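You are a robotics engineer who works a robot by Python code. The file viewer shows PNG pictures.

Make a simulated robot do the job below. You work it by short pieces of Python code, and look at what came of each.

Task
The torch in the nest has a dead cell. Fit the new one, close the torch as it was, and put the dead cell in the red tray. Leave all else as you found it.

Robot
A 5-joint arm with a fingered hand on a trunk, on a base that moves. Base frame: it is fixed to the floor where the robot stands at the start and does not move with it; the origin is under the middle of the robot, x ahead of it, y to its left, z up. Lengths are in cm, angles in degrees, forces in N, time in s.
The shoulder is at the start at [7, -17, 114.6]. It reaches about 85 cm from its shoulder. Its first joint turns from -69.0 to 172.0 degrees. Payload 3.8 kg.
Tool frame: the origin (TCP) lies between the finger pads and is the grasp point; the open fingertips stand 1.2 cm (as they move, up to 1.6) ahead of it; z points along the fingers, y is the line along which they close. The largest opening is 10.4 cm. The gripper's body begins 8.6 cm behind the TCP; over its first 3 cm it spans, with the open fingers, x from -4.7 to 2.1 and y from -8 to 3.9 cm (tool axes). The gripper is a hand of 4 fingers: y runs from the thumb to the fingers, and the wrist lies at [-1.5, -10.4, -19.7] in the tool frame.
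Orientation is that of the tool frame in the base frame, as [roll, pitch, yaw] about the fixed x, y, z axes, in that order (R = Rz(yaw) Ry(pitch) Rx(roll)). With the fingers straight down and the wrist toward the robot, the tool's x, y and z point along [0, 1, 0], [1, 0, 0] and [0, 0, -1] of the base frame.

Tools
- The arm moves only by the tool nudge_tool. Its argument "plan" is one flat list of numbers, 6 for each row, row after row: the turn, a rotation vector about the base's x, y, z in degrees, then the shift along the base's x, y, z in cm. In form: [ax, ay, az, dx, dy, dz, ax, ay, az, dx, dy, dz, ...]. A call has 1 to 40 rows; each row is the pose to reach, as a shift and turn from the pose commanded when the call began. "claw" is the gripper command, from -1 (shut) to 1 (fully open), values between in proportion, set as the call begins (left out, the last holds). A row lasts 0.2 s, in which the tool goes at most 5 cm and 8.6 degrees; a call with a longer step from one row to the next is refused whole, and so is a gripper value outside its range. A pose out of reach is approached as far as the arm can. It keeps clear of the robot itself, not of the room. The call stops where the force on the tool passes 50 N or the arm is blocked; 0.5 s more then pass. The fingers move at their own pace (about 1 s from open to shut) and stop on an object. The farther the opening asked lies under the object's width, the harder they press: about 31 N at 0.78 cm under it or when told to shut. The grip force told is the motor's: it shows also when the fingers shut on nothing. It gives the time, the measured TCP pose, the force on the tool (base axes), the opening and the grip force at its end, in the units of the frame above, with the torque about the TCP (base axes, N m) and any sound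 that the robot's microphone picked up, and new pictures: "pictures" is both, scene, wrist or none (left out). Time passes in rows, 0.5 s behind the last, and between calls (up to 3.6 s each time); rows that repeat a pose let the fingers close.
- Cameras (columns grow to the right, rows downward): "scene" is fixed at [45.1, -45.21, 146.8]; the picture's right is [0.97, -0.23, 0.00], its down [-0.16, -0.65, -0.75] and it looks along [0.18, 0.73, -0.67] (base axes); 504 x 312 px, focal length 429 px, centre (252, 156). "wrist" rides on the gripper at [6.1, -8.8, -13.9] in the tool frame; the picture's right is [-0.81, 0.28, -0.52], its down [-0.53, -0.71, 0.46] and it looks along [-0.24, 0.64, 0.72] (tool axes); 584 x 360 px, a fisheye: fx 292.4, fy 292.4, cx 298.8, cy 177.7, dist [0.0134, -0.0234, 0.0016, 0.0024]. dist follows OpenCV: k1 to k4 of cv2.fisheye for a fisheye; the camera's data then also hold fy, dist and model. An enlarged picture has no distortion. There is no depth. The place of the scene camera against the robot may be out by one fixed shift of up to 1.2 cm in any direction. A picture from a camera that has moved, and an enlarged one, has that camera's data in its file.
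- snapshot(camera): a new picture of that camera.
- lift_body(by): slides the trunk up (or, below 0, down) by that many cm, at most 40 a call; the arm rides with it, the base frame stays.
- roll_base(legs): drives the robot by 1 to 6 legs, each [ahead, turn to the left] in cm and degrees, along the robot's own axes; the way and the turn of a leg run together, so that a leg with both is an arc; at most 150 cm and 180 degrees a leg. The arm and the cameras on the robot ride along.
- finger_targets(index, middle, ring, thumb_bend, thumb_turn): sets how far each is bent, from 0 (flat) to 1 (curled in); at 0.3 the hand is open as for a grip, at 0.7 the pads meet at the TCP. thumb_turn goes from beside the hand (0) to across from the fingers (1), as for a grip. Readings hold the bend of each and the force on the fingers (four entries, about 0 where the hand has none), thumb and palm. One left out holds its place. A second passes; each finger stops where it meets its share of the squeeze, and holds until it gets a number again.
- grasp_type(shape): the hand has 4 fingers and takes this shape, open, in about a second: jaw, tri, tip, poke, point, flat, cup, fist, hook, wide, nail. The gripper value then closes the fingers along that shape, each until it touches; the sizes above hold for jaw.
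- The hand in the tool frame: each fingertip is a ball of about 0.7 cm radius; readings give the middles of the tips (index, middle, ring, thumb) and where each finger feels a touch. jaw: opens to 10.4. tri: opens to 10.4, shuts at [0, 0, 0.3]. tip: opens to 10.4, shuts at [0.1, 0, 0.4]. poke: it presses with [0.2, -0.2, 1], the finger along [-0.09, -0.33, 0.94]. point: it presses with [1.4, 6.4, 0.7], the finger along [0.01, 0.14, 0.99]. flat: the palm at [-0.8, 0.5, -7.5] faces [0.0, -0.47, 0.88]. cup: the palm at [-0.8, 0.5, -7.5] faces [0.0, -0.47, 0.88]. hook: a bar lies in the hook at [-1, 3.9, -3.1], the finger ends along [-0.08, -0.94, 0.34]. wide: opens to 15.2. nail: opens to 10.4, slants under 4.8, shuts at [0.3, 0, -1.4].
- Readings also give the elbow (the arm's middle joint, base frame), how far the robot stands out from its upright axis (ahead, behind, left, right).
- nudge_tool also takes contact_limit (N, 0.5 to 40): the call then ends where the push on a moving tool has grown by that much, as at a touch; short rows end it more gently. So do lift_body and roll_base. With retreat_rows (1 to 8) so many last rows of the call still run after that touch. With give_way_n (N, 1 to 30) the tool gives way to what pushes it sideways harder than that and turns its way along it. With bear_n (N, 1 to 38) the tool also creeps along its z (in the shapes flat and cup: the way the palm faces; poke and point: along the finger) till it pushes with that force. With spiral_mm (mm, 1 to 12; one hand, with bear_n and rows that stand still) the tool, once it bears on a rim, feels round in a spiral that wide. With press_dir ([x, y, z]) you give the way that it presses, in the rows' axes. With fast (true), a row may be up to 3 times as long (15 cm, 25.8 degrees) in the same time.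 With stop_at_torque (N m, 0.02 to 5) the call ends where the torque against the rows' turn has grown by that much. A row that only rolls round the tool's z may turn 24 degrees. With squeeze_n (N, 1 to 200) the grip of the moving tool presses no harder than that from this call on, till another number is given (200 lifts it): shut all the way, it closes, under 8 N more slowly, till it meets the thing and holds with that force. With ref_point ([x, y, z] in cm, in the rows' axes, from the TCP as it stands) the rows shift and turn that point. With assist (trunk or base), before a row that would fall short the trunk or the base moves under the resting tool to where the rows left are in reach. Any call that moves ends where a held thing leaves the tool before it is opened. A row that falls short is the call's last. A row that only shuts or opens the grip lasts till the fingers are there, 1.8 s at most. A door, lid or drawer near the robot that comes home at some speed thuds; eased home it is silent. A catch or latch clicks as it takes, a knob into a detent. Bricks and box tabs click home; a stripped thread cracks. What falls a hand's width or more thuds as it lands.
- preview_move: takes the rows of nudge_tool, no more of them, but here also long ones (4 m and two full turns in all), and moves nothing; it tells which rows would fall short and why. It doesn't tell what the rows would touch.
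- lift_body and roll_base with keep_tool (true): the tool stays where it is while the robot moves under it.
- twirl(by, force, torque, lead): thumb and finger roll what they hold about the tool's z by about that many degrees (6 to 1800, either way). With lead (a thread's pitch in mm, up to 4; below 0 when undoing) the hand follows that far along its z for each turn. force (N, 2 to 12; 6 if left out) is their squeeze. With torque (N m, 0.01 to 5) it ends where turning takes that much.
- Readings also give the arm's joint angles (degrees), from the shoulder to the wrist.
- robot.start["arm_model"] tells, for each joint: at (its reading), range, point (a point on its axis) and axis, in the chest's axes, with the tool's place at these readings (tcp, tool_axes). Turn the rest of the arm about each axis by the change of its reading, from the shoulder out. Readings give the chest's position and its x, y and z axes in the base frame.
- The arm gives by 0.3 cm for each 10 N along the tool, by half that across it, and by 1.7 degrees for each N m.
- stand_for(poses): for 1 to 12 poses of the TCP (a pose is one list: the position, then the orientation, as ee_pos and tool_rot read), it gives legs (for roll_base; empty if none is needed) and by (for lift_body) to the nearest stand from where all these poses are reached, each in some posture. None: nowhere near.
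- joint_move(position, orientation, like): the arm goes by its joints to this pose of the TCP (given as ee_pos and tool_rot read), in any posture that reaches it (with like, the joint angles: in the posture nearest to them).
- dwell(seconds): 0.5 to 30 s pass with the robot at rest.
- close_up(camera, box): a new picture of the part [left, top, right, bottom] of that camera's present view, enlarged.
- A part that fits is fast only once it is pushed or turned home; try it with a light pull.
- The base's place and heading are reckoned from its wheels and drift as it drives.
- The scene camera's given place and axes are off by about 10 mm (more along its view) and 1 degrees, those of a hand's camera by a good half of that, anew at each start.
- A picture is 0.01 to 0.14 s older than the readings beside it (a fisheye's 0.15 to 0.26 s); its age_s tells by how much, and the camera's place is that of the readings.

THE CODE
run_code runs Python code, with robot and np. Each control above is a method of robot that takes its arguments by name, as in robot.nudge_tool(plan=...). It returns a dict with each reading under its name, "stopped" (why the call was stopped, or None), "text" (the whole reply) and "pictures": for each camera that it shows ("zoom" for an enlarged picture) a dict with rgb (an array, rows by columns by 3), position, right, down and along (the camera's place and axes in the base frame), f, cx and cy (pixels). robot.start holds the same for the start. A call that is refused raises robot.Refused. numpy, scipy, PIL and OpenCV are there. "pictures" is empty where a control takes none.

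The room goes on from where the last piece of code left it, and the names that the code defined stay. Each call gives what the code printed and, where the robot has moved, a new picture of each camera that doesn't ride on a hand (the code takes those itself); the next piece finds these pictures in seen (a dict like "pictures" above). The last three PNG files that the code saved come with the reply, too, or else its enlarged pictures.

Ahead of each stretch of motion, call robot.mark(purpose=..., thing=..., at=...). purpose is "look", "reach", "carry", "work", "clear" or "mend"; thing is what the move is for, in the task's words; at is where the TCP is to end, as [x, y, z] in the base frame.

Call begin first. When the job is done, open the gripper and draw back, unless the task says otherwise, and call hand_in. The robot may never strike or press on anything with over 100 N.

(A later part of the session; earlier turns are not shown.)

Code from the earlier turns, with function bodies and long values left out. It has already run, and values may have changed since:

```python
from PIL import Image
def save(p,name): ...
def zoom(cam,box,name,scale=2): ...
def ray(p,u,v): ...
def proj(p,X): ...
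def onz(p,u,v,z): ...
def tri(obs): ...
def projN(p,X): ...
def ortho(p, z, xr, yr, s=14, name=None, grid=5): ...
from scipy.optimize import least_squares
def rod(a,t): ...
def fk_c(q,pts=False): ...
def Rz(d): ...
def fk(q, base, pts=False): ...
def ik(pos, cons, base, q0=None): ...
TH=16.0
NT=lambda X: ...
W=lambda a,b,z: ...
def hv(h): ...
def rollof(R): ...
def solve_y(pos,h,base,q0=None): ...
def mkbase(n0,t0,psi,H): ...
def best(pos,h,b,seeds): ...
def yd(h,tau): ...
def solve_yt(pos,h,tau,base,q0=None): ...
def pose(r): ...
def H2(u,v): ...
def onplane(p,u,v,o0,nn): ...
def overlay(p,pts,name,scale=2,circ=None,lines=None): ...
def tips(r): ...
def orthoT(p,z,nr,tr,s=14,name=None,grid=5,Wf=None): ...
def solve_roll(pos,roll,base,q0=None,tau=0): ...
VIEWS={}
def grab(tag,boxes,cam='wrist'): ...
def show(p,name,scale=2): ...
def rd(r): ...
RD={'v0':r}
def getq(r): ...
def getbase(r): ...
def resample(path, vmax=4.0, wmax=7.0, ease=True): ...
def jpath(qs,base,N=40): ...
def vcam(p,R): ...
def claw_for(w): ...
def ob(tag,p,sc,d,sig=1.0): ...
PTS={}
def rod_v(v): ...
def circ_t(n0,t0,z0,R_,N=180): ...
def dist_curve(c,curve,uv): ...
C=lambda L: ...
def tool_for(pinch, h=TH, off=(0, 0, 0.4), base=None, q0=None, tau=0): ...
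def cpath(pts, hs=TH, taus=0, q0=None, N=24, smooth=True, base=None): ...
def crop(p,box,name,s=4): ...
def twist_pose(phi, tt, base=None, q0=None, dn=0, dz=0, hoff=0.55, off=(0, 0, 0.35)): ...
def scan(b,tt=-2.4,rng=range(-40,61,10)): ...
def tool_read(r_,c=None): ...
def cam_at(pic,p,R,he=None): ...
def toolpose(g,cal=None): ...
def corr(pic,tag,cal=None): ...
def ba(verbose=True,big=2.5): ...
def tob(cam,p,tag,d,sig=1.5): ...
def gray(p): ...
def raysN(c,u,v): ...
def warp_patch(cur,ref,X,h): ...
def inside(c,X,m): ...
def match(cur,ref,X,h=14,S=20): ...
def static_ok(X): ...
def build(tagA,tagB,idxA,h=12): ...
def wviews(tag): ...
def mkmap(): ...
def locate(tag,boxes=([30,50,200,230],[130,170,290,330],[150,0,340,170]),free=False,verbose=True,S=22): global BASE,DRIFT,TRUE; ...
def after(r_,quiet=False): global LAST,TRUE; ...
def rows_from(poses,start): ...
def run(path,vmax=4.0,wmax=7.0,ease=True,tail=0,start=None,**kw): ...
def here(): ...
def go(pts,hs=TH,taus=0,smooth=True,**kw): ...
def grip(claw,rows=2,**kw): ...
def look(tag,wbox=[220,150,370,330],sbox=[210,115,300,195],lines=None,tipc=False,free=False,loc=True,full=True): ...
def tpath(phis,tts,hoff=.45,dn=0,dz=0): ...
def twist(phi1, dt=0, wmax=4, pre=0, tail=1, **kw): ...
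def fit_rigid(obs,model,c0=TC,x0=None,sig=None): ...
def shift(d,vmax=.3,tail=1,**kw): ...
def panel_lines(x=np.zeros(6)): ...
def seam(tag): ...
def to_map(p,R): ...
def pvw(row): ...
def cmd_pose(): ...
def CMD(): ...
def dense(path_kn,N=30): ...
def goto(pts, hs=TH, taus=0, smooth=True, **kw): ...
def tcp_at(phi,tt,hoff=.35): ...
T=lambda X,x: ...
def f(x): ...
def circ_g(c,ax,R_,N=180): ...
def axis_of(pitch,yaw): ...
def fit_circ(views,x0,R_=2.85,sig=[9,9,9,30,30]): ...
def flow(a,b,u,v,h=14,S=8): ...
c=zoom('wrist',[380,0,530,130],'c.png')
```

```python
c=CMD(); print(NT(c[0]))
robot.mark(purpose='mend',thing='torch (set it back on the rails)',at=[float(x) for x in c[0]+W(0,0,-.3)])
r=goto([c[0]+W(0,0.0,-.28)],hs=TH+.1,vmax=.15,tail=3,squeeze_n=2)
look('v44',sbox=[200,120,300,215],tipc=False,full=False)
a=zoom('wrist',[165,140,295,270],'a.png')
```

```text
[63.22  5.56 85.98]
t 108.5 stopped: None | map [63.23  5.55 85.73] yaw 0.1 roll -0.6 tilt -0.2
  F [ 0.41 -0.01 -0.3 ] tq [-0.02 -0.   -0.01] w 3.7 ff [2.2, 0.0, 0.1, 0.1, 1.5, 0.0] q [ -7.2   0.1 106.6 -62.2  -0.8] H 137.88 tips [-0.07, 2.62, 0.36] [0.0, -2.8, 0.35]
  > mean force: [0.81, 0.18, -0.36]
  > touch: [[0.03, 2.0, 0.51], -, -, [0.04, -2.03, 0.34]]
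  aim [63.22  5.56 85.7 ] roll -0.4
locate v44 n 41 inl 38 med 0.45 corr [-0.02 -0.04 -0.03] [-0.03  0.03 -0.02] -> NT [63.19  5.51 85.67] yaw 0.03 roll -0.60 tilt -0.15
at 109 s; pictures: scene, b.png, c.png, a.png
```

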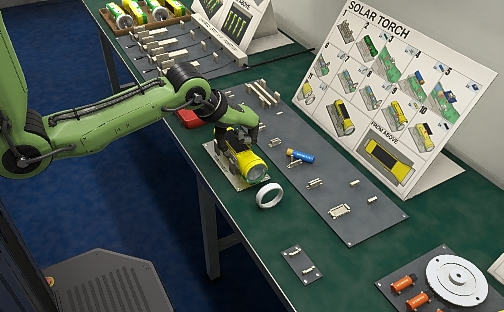

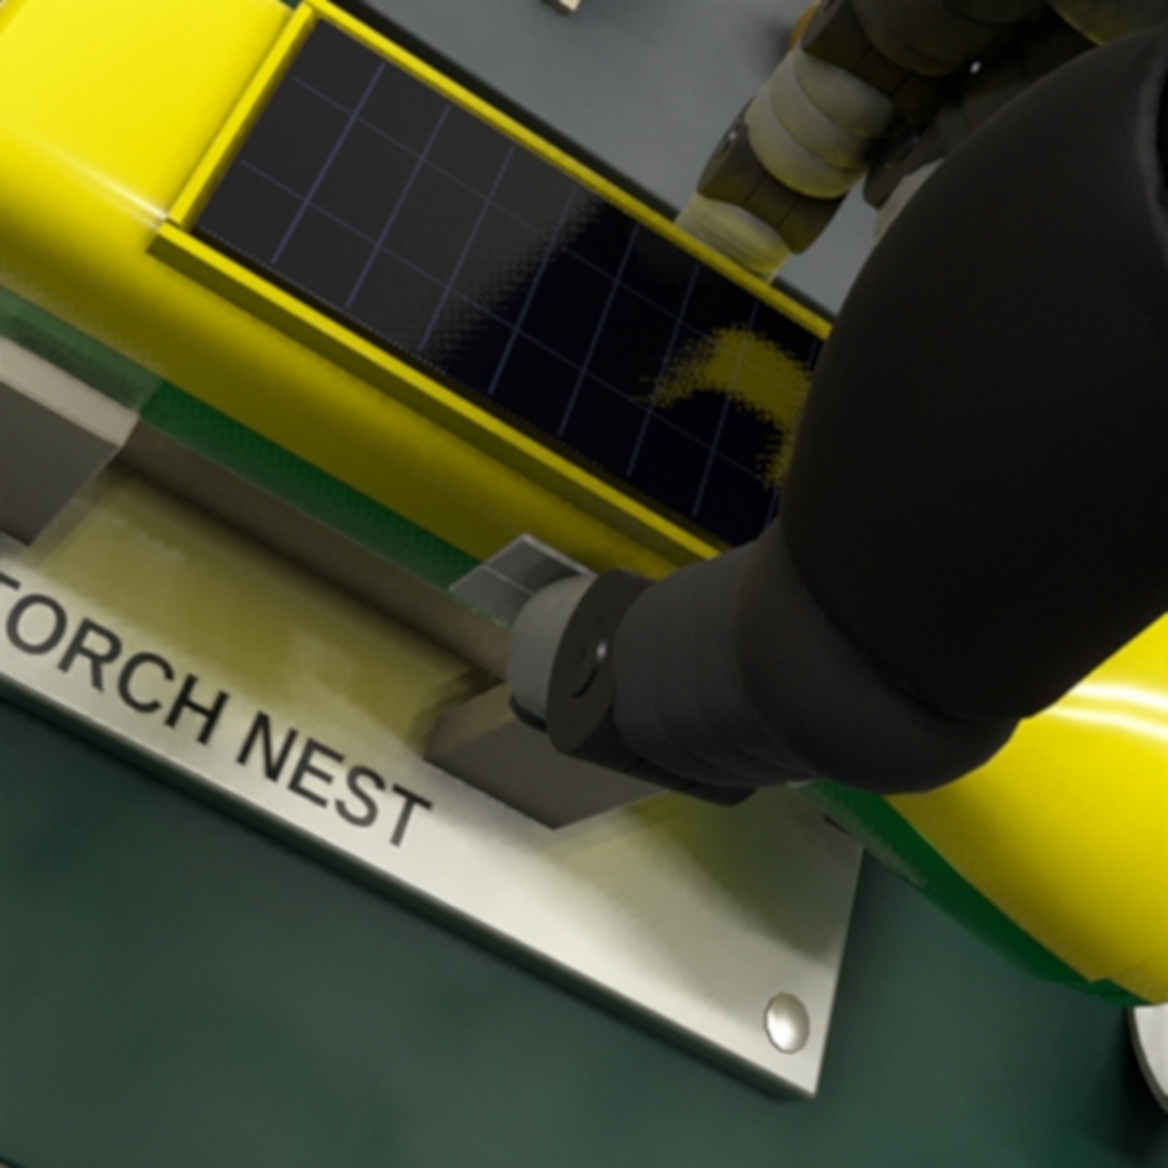

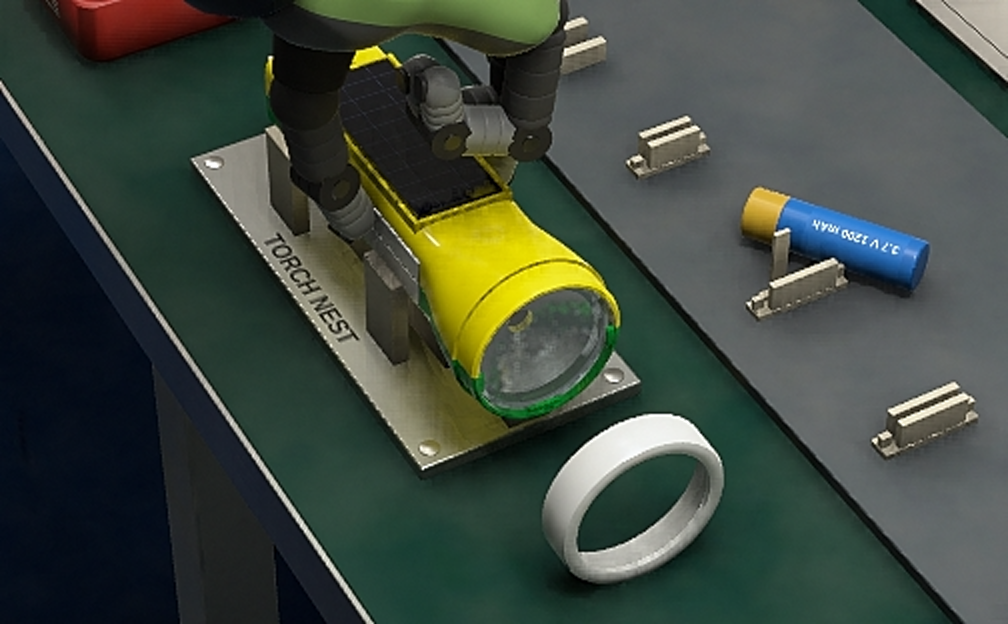

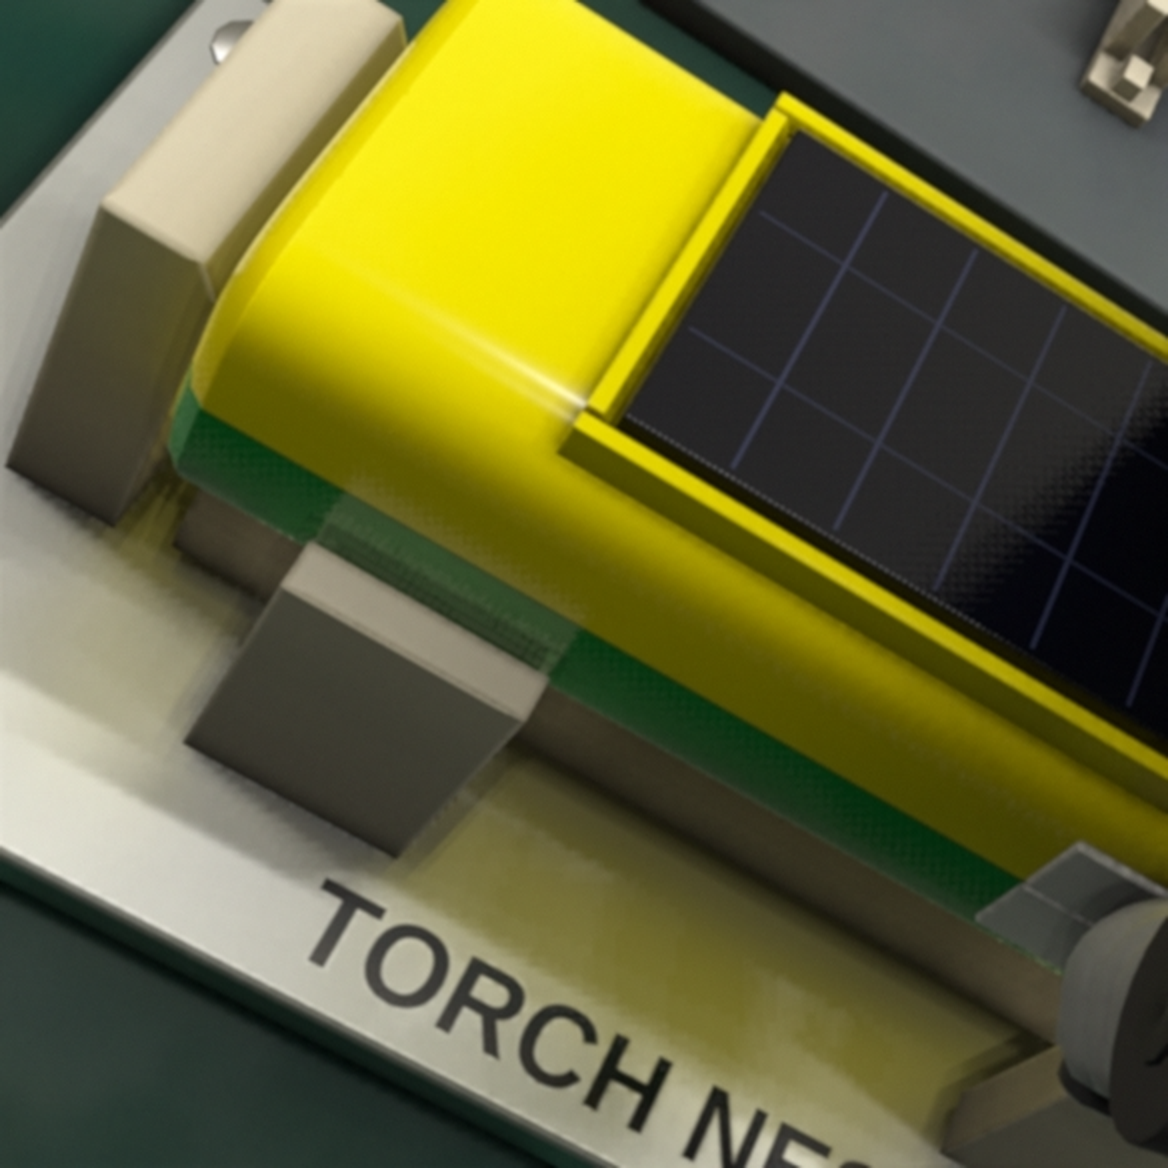

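```python
a=zoom('scene',[238,156,274,184],'a.png'); b=zoom('wrist',[320,240,400,320],'b.png'); c=zoom('scene',[212,128,262,174],'c.png')
```

```text
at 109 s; pictures: a.png, b.png, c.png
```

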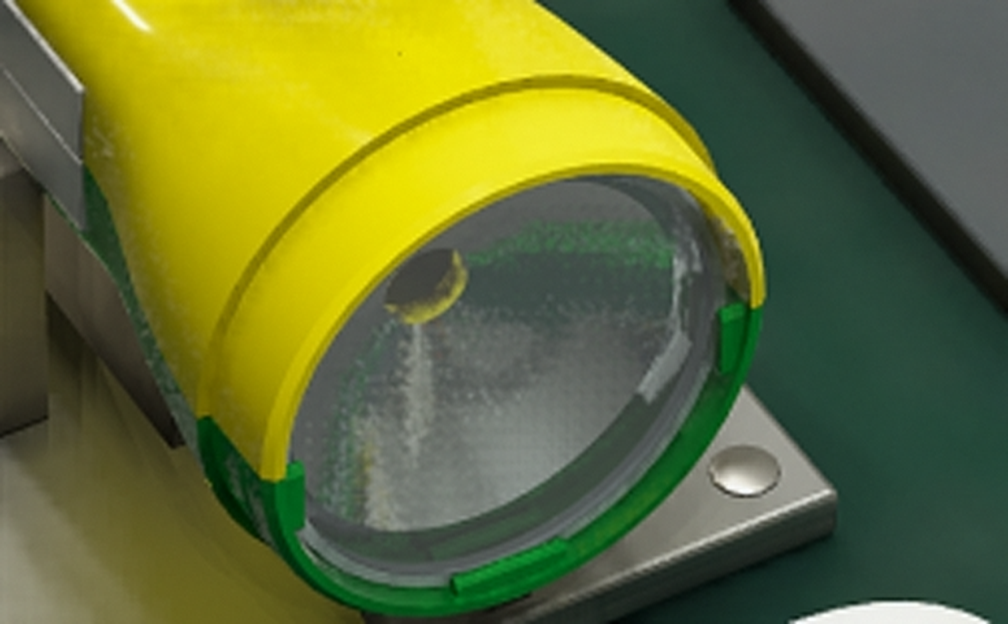

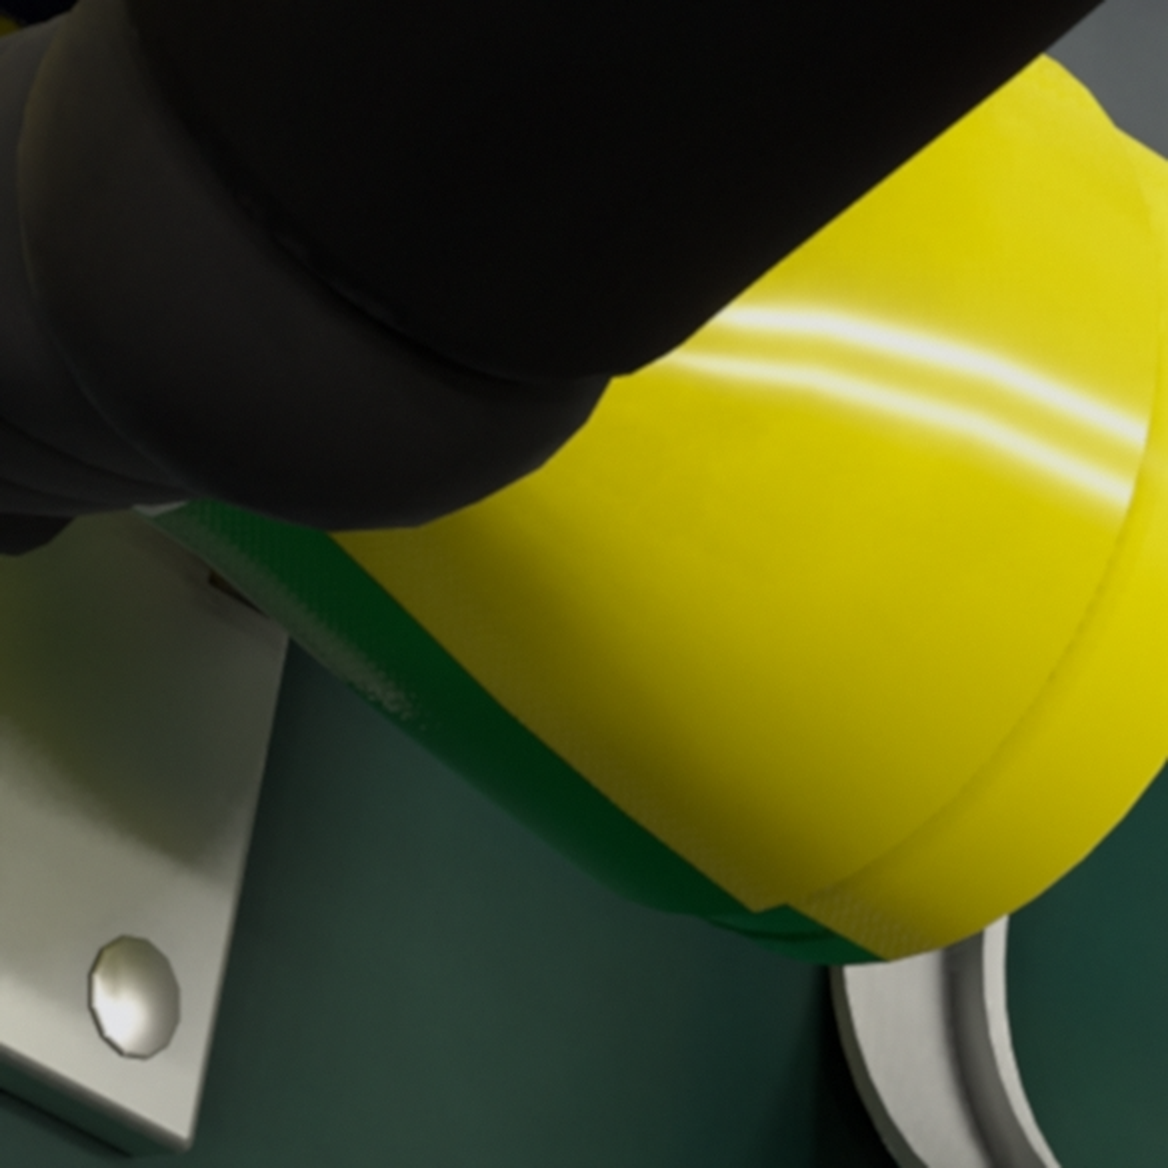

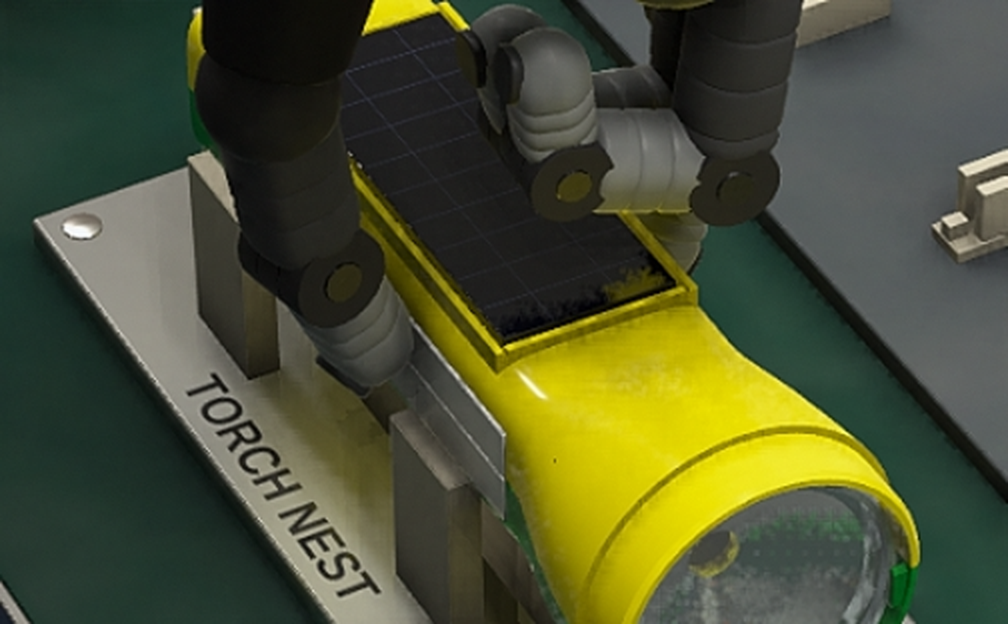

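```python
for k,v in PTS.items():
    try: print(k,NT(np.array(v)))
    except Exception as e: print(k,v)
print([ (k,len(v)) for k,v in VIEWS.items()])
# the far rear post and the rails, seen while the torch was slid forward
show(VIEWS['v28'][2],'a.png'); show(VIEWS['v40'][2],'b.png'); show(VIEWS['v40'][3],'c.png')
```

```text
B1 [ 82.05 -12.34  81.46]
B2 [ 82.05 -17.95  81.46]
LNf [ 86.04 -33.34  80.62]
LNn [ 70.15 -33.36  80.62]
SLf [85.26 34.56 80.64]
SLn [71.29 34.51 80.64]
SRf [ 85.08 -24.05  80.65]
SRn [ 71.18 -24.02  80.65]
ncBN [59.14 16.21 80.65]
ncFN [59.13 -1.7  80.63]
nsBF [66.8  15.58 80.67]
nsBN [59.8  15.61 80.67]
nsFN [59.77 -1.04 80.67]
pBF [64.91 11.16 86.43]
pBN [61.76 11.18 86.44]
pFF [64.89  2.85 86.45]
pFN [61.78  2.85 86.45]
pad [81.99 17.74 80.81]
PfB [60.55  4.95 80.65]
PfF [60.55  2.98 80.65]
PtB [60.58  4.96 84.07]
PtF [60.55  2.96 84.07]
gB [61.23  6.66 85.5 ]
gF [61.22  1.9  85.5 ]
post [74.28  0.38 82.72]
stF [64.73 14.92 85.13]
stN [61.91 14.93 85.13]
m0 [59.98  8.31 80.65]
m1 [60.08  7.6  80.65]
m2 [59.63  8.3  80.65]
m3 [59.59  6.31 80.66]
m4 [59.49  7.12 80.66]
m5 [59.19 -1.65 80.6 ]
m6 [59.59  5.81 80.66]
m7 [59.49  4.96 80.66]
m8 [60.07  7.14 80.66]
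m9 [59.48  6.64 80.65]
m10 [60.07  4.68 80.65]
m11 [60.92  4.94 84.11]
m12 [60.62  4.94 84.09]
m13 [60.69 -1.63 80.57]
m14 [59.82  8.01 80.65]
m15 [73.27 15.58 81.48]
m16 [59.2 16.2 80.6]
m17 [81.27 21.04 81.85]
m18 [59.6   8.6  80.65]
m19 [59.91 15.36 80.64]
m20 [61.86 14.84 80.88]
m21 [83.75 21.82 81.78]
m22 [60.6  10.49 80.65]
m23 [72.97 -1.19 81.99]
m24 [73.28  7.43 81.97]
m25 [72.76  7.22 80.88]
m26 [75.25  8.04 81.98]
m27 [72.45 -0.46 80.88]
m28 [73.25 14.19 81.47]
m29 [81.33 17.99 80.76]
m30 [82.64 17.53 80.78]
m31 [75.27 15.31 81.47]
m32 [73.13 21.22 81.49]
m33 [75.24 13.94 81.48]
m34 [83.12 21.01 81.82]
m35 [84.59 21.96 83.02]
m36 [73.11 25.49 81.5 ]
m37 [84.36 23.9  82.99]
m38 [ 62.58 -19.21  80.29]
[('v0', 6), ('v1', 5), ('v2', 3), ('v3', 11), ('v4', 5), ('v5', 2), ('v6', 2), ('v7', 2), ('v8', 2), ('v9', 5), ('v10', 2), ('v11', 3), ('v12', 5), ('v13', 5), ('v14', 5), ('v15', 5), ('v16', 5), ('v17', 5), ('v18', 5), ('v19', 5), ('v20', 5), ('v21', 3), ('v22', 5), ('v23', 5), ('v24', 5), ('v25', 5), ('v26', 5), ('v27', 5), ('v28', 5), ('v29', 5), ('v30', 5), ('v31', 5), ('v32', 5), ('v33', 5), ('v34', 5), ('v35', 5), ('v36', 5), ('v37', 5), ('v38', 5), ('v39', 5), ('v40', 5), ('v41', 5), ('v42', 5), ('v43', 5), ('v44', 5)]
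at 109 s; pictures: a.png, b.png, c.png
```

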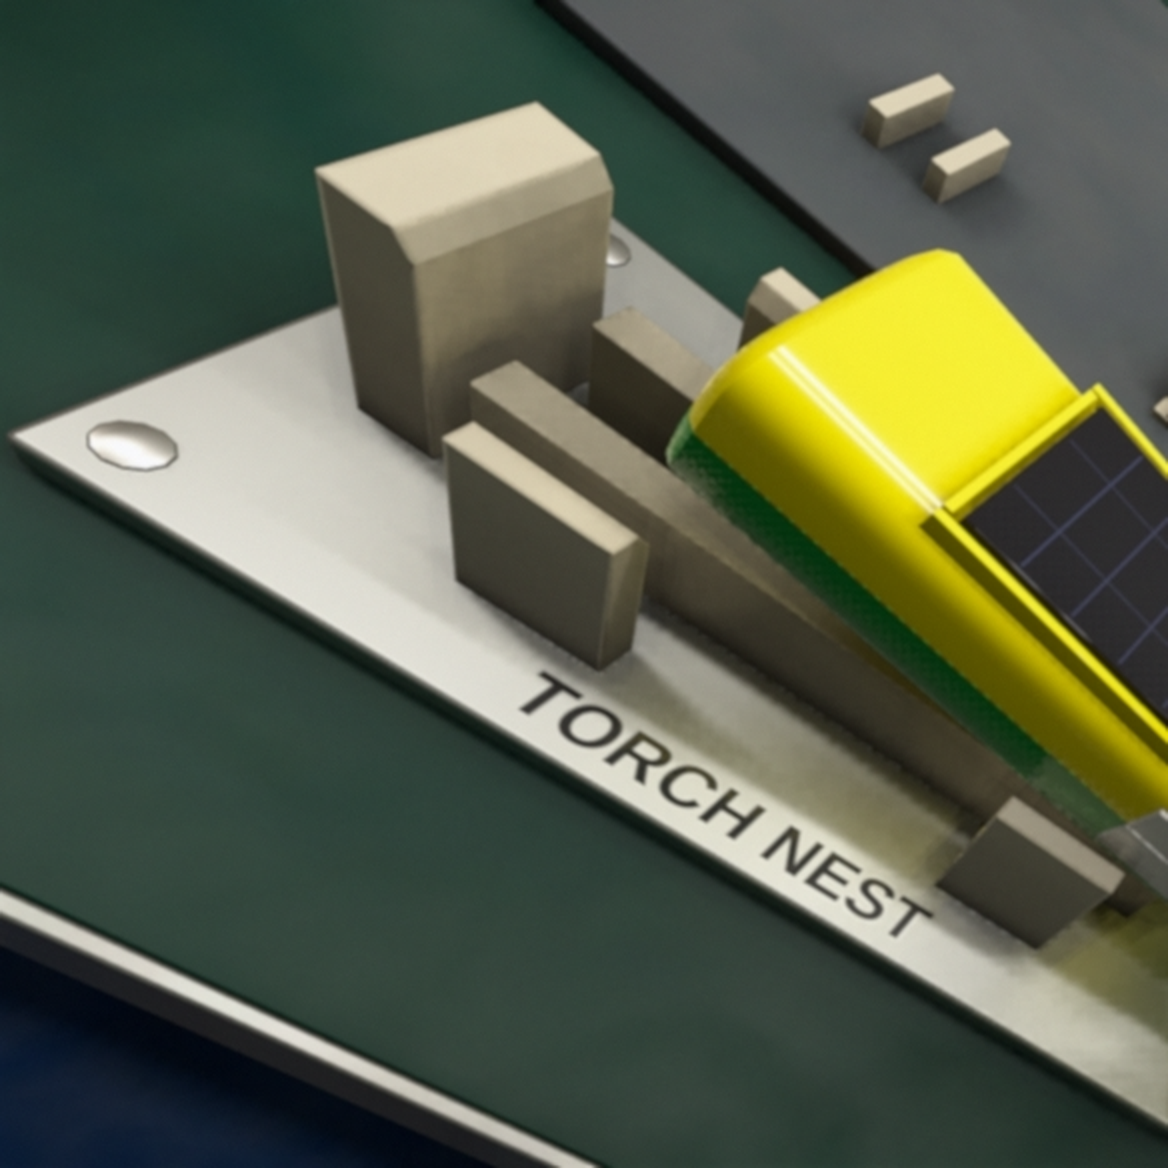

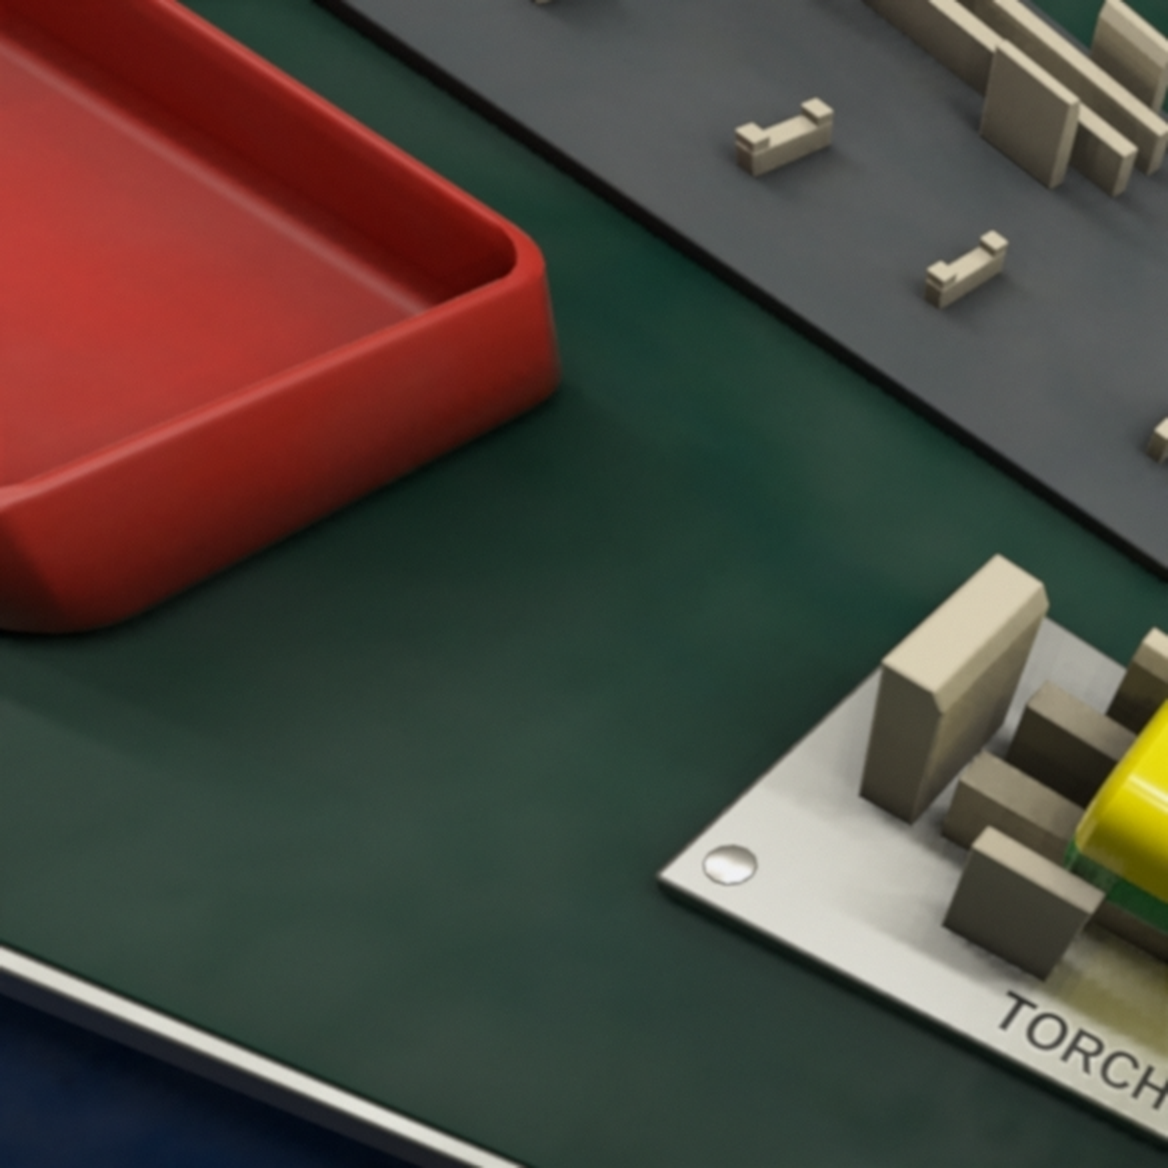

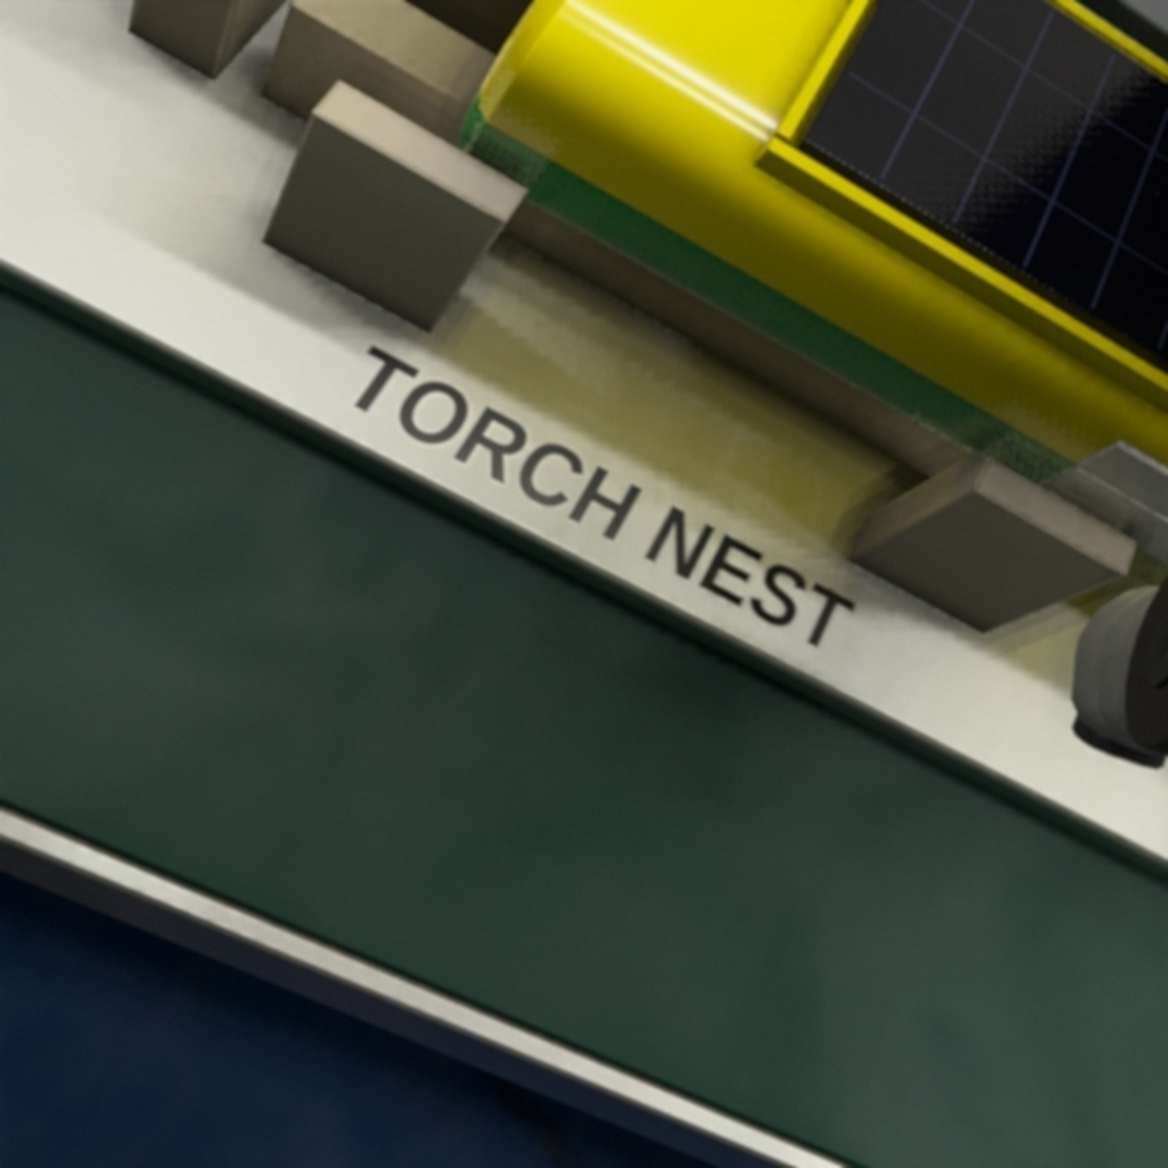

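```python
print(robot.start.keys())
seen_=set()
for k,r_ in RD.items():
    if 'bend' in r_: print(k,r_['shape'],r_['bend'],r_['fingertips'],r_['finger forces'])
```

```text
dict_keys(['stopped', 'text', 't', 'ee_pos', 'tool_rot', 'wrist_force', 'torque', 'grip_width', 'grip_force', 'shape', 'bend', 'finger forces', 'fingertips', 'joint angles', 'elbow', 'trunk travel left (down, up)', 'robot x, y, heading', 'stands out', 'chest position', 'chest axes', 'pictures', 'arm_model'])
v0 tip [0.31, 0.9, 0.92, 0.3, 0.97] [[0.05, 5.81, 0.27], [-0.83, -0.32, -4.33], [-2.52, -0.7, -4.92], [-0.04, -5.95, 0.11]] [0.0, 0.0, 0.0, 0.0, 0.0, 0.0]
v1 tip [0.3, 0.93, 0.95, 0.3, 0.97] [[-0.01, 5.79, 0.2], [-0.89, -0.48, -4.7], [-2.51, -0.72, -5.5], [0.0, -5.95, 0.17]] [0.1, 0.1, 0.0, 0.1, 0.0, 0.0]
v2 tip [0.3, 0.93, 0.95, 0.3, 0.97] [[-0.01, 5.79, 0.2], [-0.89, -0.48, -4.7], [-2.51, -0.72, -5.5], [0.0, -5.95, 0.17]] [0.0, 0.1, 0.1, 0.0, 0.1, 0.0]
v3 tip [0.4, 0.93, 0.95, 0.41, 0.99] [[0.0, 4.48, 0.43], [-0.89, -0.48, -4.7], [-2.51, -0.72, -5.5], [-0.03, -4.61, 0.3]] [0.1, 0.0, 0.0, 0.0, 0.0, 0.1]
v4 tip [0.4, 0.93, 0.95, 0.41, 0.99] [[0.0, 4.48, 0.43], [-0.89, -0.48, -4.7], [-2.51, -0.72, -5.5], [-0.03, -4.61, 0.3]] [0.1, 0.1, 0.0, 0.1, 0.0, 0.0]
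v5 tip [0.5, 0.99, 1.0, 0.54, 1.0] [[-0.02, 3.29, 0.38], [-0.88, -0.32, -5.61], [-2.55, -0.65, -6.39], [0.01, -3.24, 0.29]] [18.1, 0.0, 0.1, 0.1, 18.4, 0.0]
v6 tip [0.5, 1.0, 1.0, 0.54, 1.0] [[-0.08, 3.13, 0.37], [-0.91, -0.2, -5.94], [-2.58, -0.55, -6.44], [0.01, -3.24, 0.29]] [17.8, 0.0, 0.0, 0.0, 18.7, 0.1]
v7 tip [0.5, 1.0, 1.0, 0.57, 1.0] [[0.01, 3.28, 0.41], [-0.91, -0.2, -5.94], [-2.54, -0.4, -6.6], [-0.08, -3.08, 0.28]] [18.9, 0.1, 0.0, 0.0, 19.1, 0.0]
v8 tip [0.41, 0.93, 0.95, 0.42, 0.99] [[0.04, 4.42, 0.43], [-0.88, -0.4, -4.77], [-2.48, -0.72, -5.47], [0.03, -4.55, 0.29]] [0.1, 0.0, 0.0, 0.0, 0.1, 0.1]
v9 tip [0.41, 0.93, 0.95, 0.42, 0.99] [[0.04, 4.42, 0.43], [-0.88, -0.4, -4.77], [-2.48, -0.72, -5.47], [0.03, -4.55, 0.29]] [0.1, 0.0, 0.0, 0.0, 0.0, 0.0]
v10 tip [0.43, 0.93, 0.95, 0.44, 1.0] [[0.0, 4.16, 0.41], [-0.88, -0.4, -4.77], [-2.48, -0.72, -5.47], [-0.05, -4.24, 0.22]] [0.1, 0.2, 0.0, 0.0, 0.0, 0.0]
v11 tip [0.5, 0.94, 0.95, 0.49, 1.0] [[-0.02, 3.19, 0.37], [-0.89, -0.44, -4.79], [-2.53, -0.73, -5.63], [0.05, -3.44, 0.26]] [6.5, 0.0, 0.0, 0.0, 6.3, 0.0]
v12 tip [0.51, 1.0, 1.0, 0.54, 1.0] [[-0.03, 3.02, 0.42], [-0.91, -0.2, -5.81], [-2.45, -0.44, -6.48], [-0.15, -3.4, 0.27]] [20.6, 0.0, 0.0, 0.0, 21.4, 0.0]
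v13 tip [0.5, 1.0, 1.0, 0.5, 1.0] [[-0.1, 3.19, 0.38], [-0.91, -0.2, -5.81], [-2.45, -0.44, -6.48], [0.01, -3.5, 0.25]] [7.2, 0.1, 0.0, 0.0, 6.7, 0.1]
v14 tip [0.51, 1.0, 1.0, 0.5, 0.99] [[0.0, 3.2, 0.4], [-0.91, -0.2, -5.81], [-2.45, -0.44, -6.48], [0.08, -3.46, 0.28]] [6.7, 0.0, 0.0, 0.1, 7.0, 0.0]
v15 tip [0.5, 1.0, 1.0, 0.58, 1.0] [[-0.12, 3.2, 0.38], [-0.91, -0.2, -5.81], [-2.46, -0.42, -6.59], [-0.26, -3.14, 0.36]] [29.1, 0.1, 0.0, 0.0, 27.1, 0.1]
v16 tip [0.5, 1.0, 1.0, 0.58, 1.0] [[-0.12, 3.2, 0.38], [-0.91, -0.2, -5.81], [-2.46, -0.42, -6.59], [-0.68, -3.23, 0.21]] [27.3, 0.1, 0.1, 0.0, 30.5, 0.0]
v17 tip [0.5, 1.0, 1.0, 0.58, 1.0] [[-0.12, 3.2, 0.38], [-0.91, -0.2, -5.81], [-2.46, -0.42, -6.59], [-0.87, -3.11, 0.2]] [27.3, 0.1, 0.1, 0.0, 30.2, 0.0]
v18 tip [0.51, 1.0, 1.0, 0.58, 1.0] [[-0.21, 3.19, 0.31], [-0.91, -0.2, -5.81], [-2.46, -0.42, -6.59], [-0.52, -3.24, 0.18]] [29.1, 0.0, 0.1, 0.0, 27.7, 0.0]
v19 tip [0.51, 1.0, 1.0, 0.58, 1.0] [[-0.21, 3.19, 0.31], [-0.91, -0.2, -5.81], [-2.46, -0.42, -6.59], [-0.68, -3.02, 0.25]] [29.5, 0.0, 0.0, 0.1, 27.8, 0.1]
v20 tip [0.43, 0.93, 0.95, 0.42, 1.0] [[0.11, 4.15, 0.4], [-0.85, -0.34, -4.74], [-2.49, -0.74, -5.59], [-0.05, -4.27, 0.33]] [0.1, 0.0, 0.1, 0.0, 0.1, 0.0]
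v21 tip [0.5, 0.96, 0.99, 0.5, 1.0] [[0.03, 3.14, 0.45], [-0.91, -0.37, -5.32], [-2.52, -0.69, -6.07], [-0.03, -3.4, 0.3]] [11.4, 0.0, 0.1, 0.0, 11.4, 0.1]
v22 tip [0.5, 1.0, 1.0, 0.51, 1.0] [[0.12, 3.25, 0.5], [-0.97, -0.28, -5.81], [-2.56, -0.53, -6.56], [-0.03, -3.4, 0.3]] [11.9, 0.0, 0.0, 0.1, 11.4, 0.0]
v23 tip [0.51, 1.0, 1.0, 0.58, 1.0] [[-0.17, 3.08, 0.41], [-0.89, -0.3, -6.0], [-2.56, -0.53, -6.56], [-0.21, -3.41, 0.28]] [21.8, 0.0, 0.1, 0.1, 25.1, 0.1]
v24 tip [0.51, 1.0, 1.0, 0.58, 1.0] [[-0.05, 3.15, 0.44], [-0.89, -0.3, -6.0], [-2.56, -0.53, -6.56], [-0.39, -3.42, 0.14]] [22.3, 0.0, 0.0, 0.1, 25.0, 0.1]
v25 tip [0.51, 1.0, 1.0, 0.51, 1.0] [[0.02, 3.15, 0.4], [-0.89, -0.3, -6.0], [-2.43, -0.36, -6.58], [0.0, -3.5, 0.3]] [7.9, 0.0, 0.0, 0.0, 7.6, 0.1]
v26 tip [0.61, 0.94, 0.96, 0.58, 1.0] [[0.15, 1.91, 0.35], [-0.9, -0.44, -4.8], [-2.48, -0.7, -5.56], [0.13, -2.07, 0.14]] [0.1, 0.1, 0.0, 0.0, 0.1, 0.1]
v27 tip [0.61, 0.94, 0.96, 0.58, 1.0] [[0.15, 1.91, 0.35], [-0.9, -0.44, -4.8], [-2.48, -0.7, -5.56], [0.13, -2.07, 0.14]] [0.1, 0.1, 0.0, 0.0, 0.1, 0.1]
v28 tip [0.57, 0.93, 0.95, 0.58, 1.0] [[0.08, 2.34, 0.4], [-0.93, -0.48, -4.72], [-2.54, -0.68, -5.49], [0.02, -2.43, 0.33]] [0.1, 0.1, 0.0, 0.1, 0.0, 0.0]
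v29 tip [0.61, 0.95, 0.98, 0.6, 1.0] [[-0.04, 1.9, 0.33], [-0.89, -0.44, -5.12], [-2.47, -0.62, -5.93], [-0.15, -1.87, 0.17]] [3.8, 0.0, 0.0, 0.0, 8.2, 0.0]
v30 tip [0.62, 0.95, 0.98, 0.59, 1.0] [[0.03, 1.81, 0.33], [-0.89, -0.44, -5.12], [-2.47, -0.62, -5.93], [-0.08, -1.98, 0.19]] [6.1, 0.0, 0.0, 0.0, 13.7, 0.0]
v31 tip [0.61, 0.95, 0.98, 0.59, 1.0] [[0.01, 1.89, 0.31], [-0.89, -0.44, -5.12], [-2.47, -0.62, -5.93], [-0.32, -2.01, 0.15]] [7.5, 0.0, 0.0, 0.0, 14.6, 0.0]
v32 tip [0.59, 0.96, 0.98, 0.59, 1.0] [[0.0, 2.11, 0.28], [-0.89, -0.44, -5.12], [-2.47, -0.62, -5.93], [-0.59, -2.07, 0.21]] [8.0, 0.1, 0.1, 0.0, 11.5, 0.0]
v33 tip [0.6, 0.93, 0.95, 0.61, 1.0] [[0.01, 1.91, 0.37], [-0.78, -0.44, -4.66], [-2.53, -0.63, -5.48], [0.02, -2.09, 0.32]] [0.1, 0.1, 0.1, 0.0, 0.1, 0.0]
v34 tip [0.42, 0.93, 0.95, 0.43, 1.0] [[0.0, 4.21, 0.45], [-0.78, -0.44, -4.66], [-2.53, -0.63, -5.48], [0.0, -4.31, 0.35]] [0.0, 0.0, 0.1, 0.0, 0.0, 0.0]
v35 tip [0.49, 0.96, 0.98, 0.5, 1.0] [[0.02, 3.43, 0.42], [-0.78, -0.46, -5.22], [-2.51, -0.68, -6.02], [-0.05, -3.41, 0.3]] [5.9, 0.0, 0.1, 0.0, 6.0, 0.1]
v36 tip [0.49, 1.0, 1.0, 0.5, 1.0] [[0.02, 3.43, 0.42], [-0.81, -0.23, -5.84], [-2.57, -0.52, -6.51], [-0.05, -3.41, 0.3]] [6.4, 0.0, 0.0, 0.0, 6.3, 0.0]
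v37 tip [0.49, 1.0, 1.0, 0.5, 1.0] [[0.02, 3.43, 0.42], [-0.81, -0.23, -5.84], [-2.57, -0.52, -6.51], [-0.05, -3.41, 0.3]] [6.3, 0.1, 0.0, 0.0, 6.3, 0.1]
v38 tip [0.49, 1.0, 1.0, 0.5, 0.99] [[0.02, 3.43, 0.42], [-0.81, -0.23, -5.84], [-2.47, -0.42, -6.66], [0.06, -3.41, 0.34]] [6.2, 0.1, 0.1, 0.1, 6.2, 0.1]
v39 tip [0.44, 0.93, 0.95, 0.44, 1.0] [[0.04, 4.16, 0.41], [-0.79, -0.39, -4.87], [-2.54, -0.72, -5.54], [0.05, -4.06, 0.26]] [0.1, 0.0, 0.1, 0.1, 0.0, 0.1]
v40 tip [0.44, 0.93, 0.95, 0.44, 1.0] [[0.04, 4.16, 0.41], [-0.89, -0.43, -4.68], [-2.53, -0.72, -5.55], [0.05, -4.06, 0.26]] [0.0, 0.0, 0.0, 0.0, 0.0, 0.0]
v41 tip [0.54, 0.93, 0.95, 0.57, 1.0] [[0.04, 2.76, 0.37], [-0.89, -0.43, -4.68], [-2.53, -0.72, -5.55], [0.01, -2.55, 0.34]] [0.9, 0.0, 0.1, 0.0, 1.2, 0.0]
v42 tip [0.56, 1.0, 1.0, 0.57, 1.0] [[-0.04, 2.42, 0.38], [-0.81, -0.2, -5.83], [-2.51, -0.41, -6.66], [0.01, -2.55, 0.34]] [5.6, 0.1, 0.0, 0.1, 5.8, 0.0]
v43 tip [0.56, 1.0, 1.0, 0.57, 1.0] [[-0.04, 2.42, 0.38], [-0.81, -0.2, -5.83], [-2.51, -0.41, -6.66], [0.01, -2.55, 0.34]] [5.5, 0.0, 0.0, 0.1, 5.5, 0.0]
v44 tip [0.55, 0.96, 0.98, 0.54, 1.0] [[-0.07, 2.62, 0.36], [-0.84, -0.39, -5.22], [-2.54, -0.7, -6.03], [0.0, -2.8, 0.35]] [2.2, 0.0, 0.1, 0.1, 1.5, 0.0]
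at 109 s; pictures: none, as the robot has not moved
```

```python
a=zoom('scene',[238,156,274,184],'a.png'); cs=corr(a,'s')
outer=[(262,470),(275,400),(310,325),(370,255),(440,205),(520,172),(600,162),(680,172),(740,215),(765,285),(755,350),(720,430),(650,510),(560,575),(470,610),(390,614),(320,590),(275,535)]
inner=[(290,440),(305,380),(345,305),(400,248),(470,205),(550,180),(630,175),(700,195),(742,245),(752,290)]
shoulder=[(197,410),(210,330),(250,245),(320,165),(410,108),(500,78),(580,76),(660,102),(705,145)]
def f(x):
    c=W(*x[:3]); ax=axis_of(x[3],x[4])
    return np.r_[dist_curve(cs,circ_g(c,ax,x[5]),[H2(*p) for p in outer]),dist_curve(cs,circ_g(c,ax,x[6]),[H2(*p) for p in inner]),dist_curve(cs,circ_g(c+ax*x[7],ax,x[8]),[H2(*p) for p in shoulder]),(x[0]-63.2)/.03,(x[3]+1.5)/.5,x[4]/.5]
s=least_squares(f,[63.2,-3,85.1,-1.5,0,2.63,2.43,1.1,2.8]); x=s.x; print(x,np.abs(s.fun).max())
c=W(*x[:3]); ax=axis_of(x[3],x[4])
overlay(cs,[],'b.png',lines=[circ_g(c,ax,x[5]),circ_g(c,ax,x[6]),circ_g(c+ax*x[7],ax,x[8]),circ_g(c+ax*.3,ax,x[6])])
im=Image.fromarray(a['rgb']).resize((2016,1248),Image.LANCZOS).crop((500,500,1600,1248)); im=Image.fromarray(np.clip(255*(np.array(im)/255.)**.6,0,255).astype('u1')); im.save('c.png')
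```

```text
[63.2  -2.7  84.84 -1.97 -1.99  2.65  2.47  1.13  2.79] 3.9903926978293955
at 109 s; pictures: a.png, b.png, c.png
```

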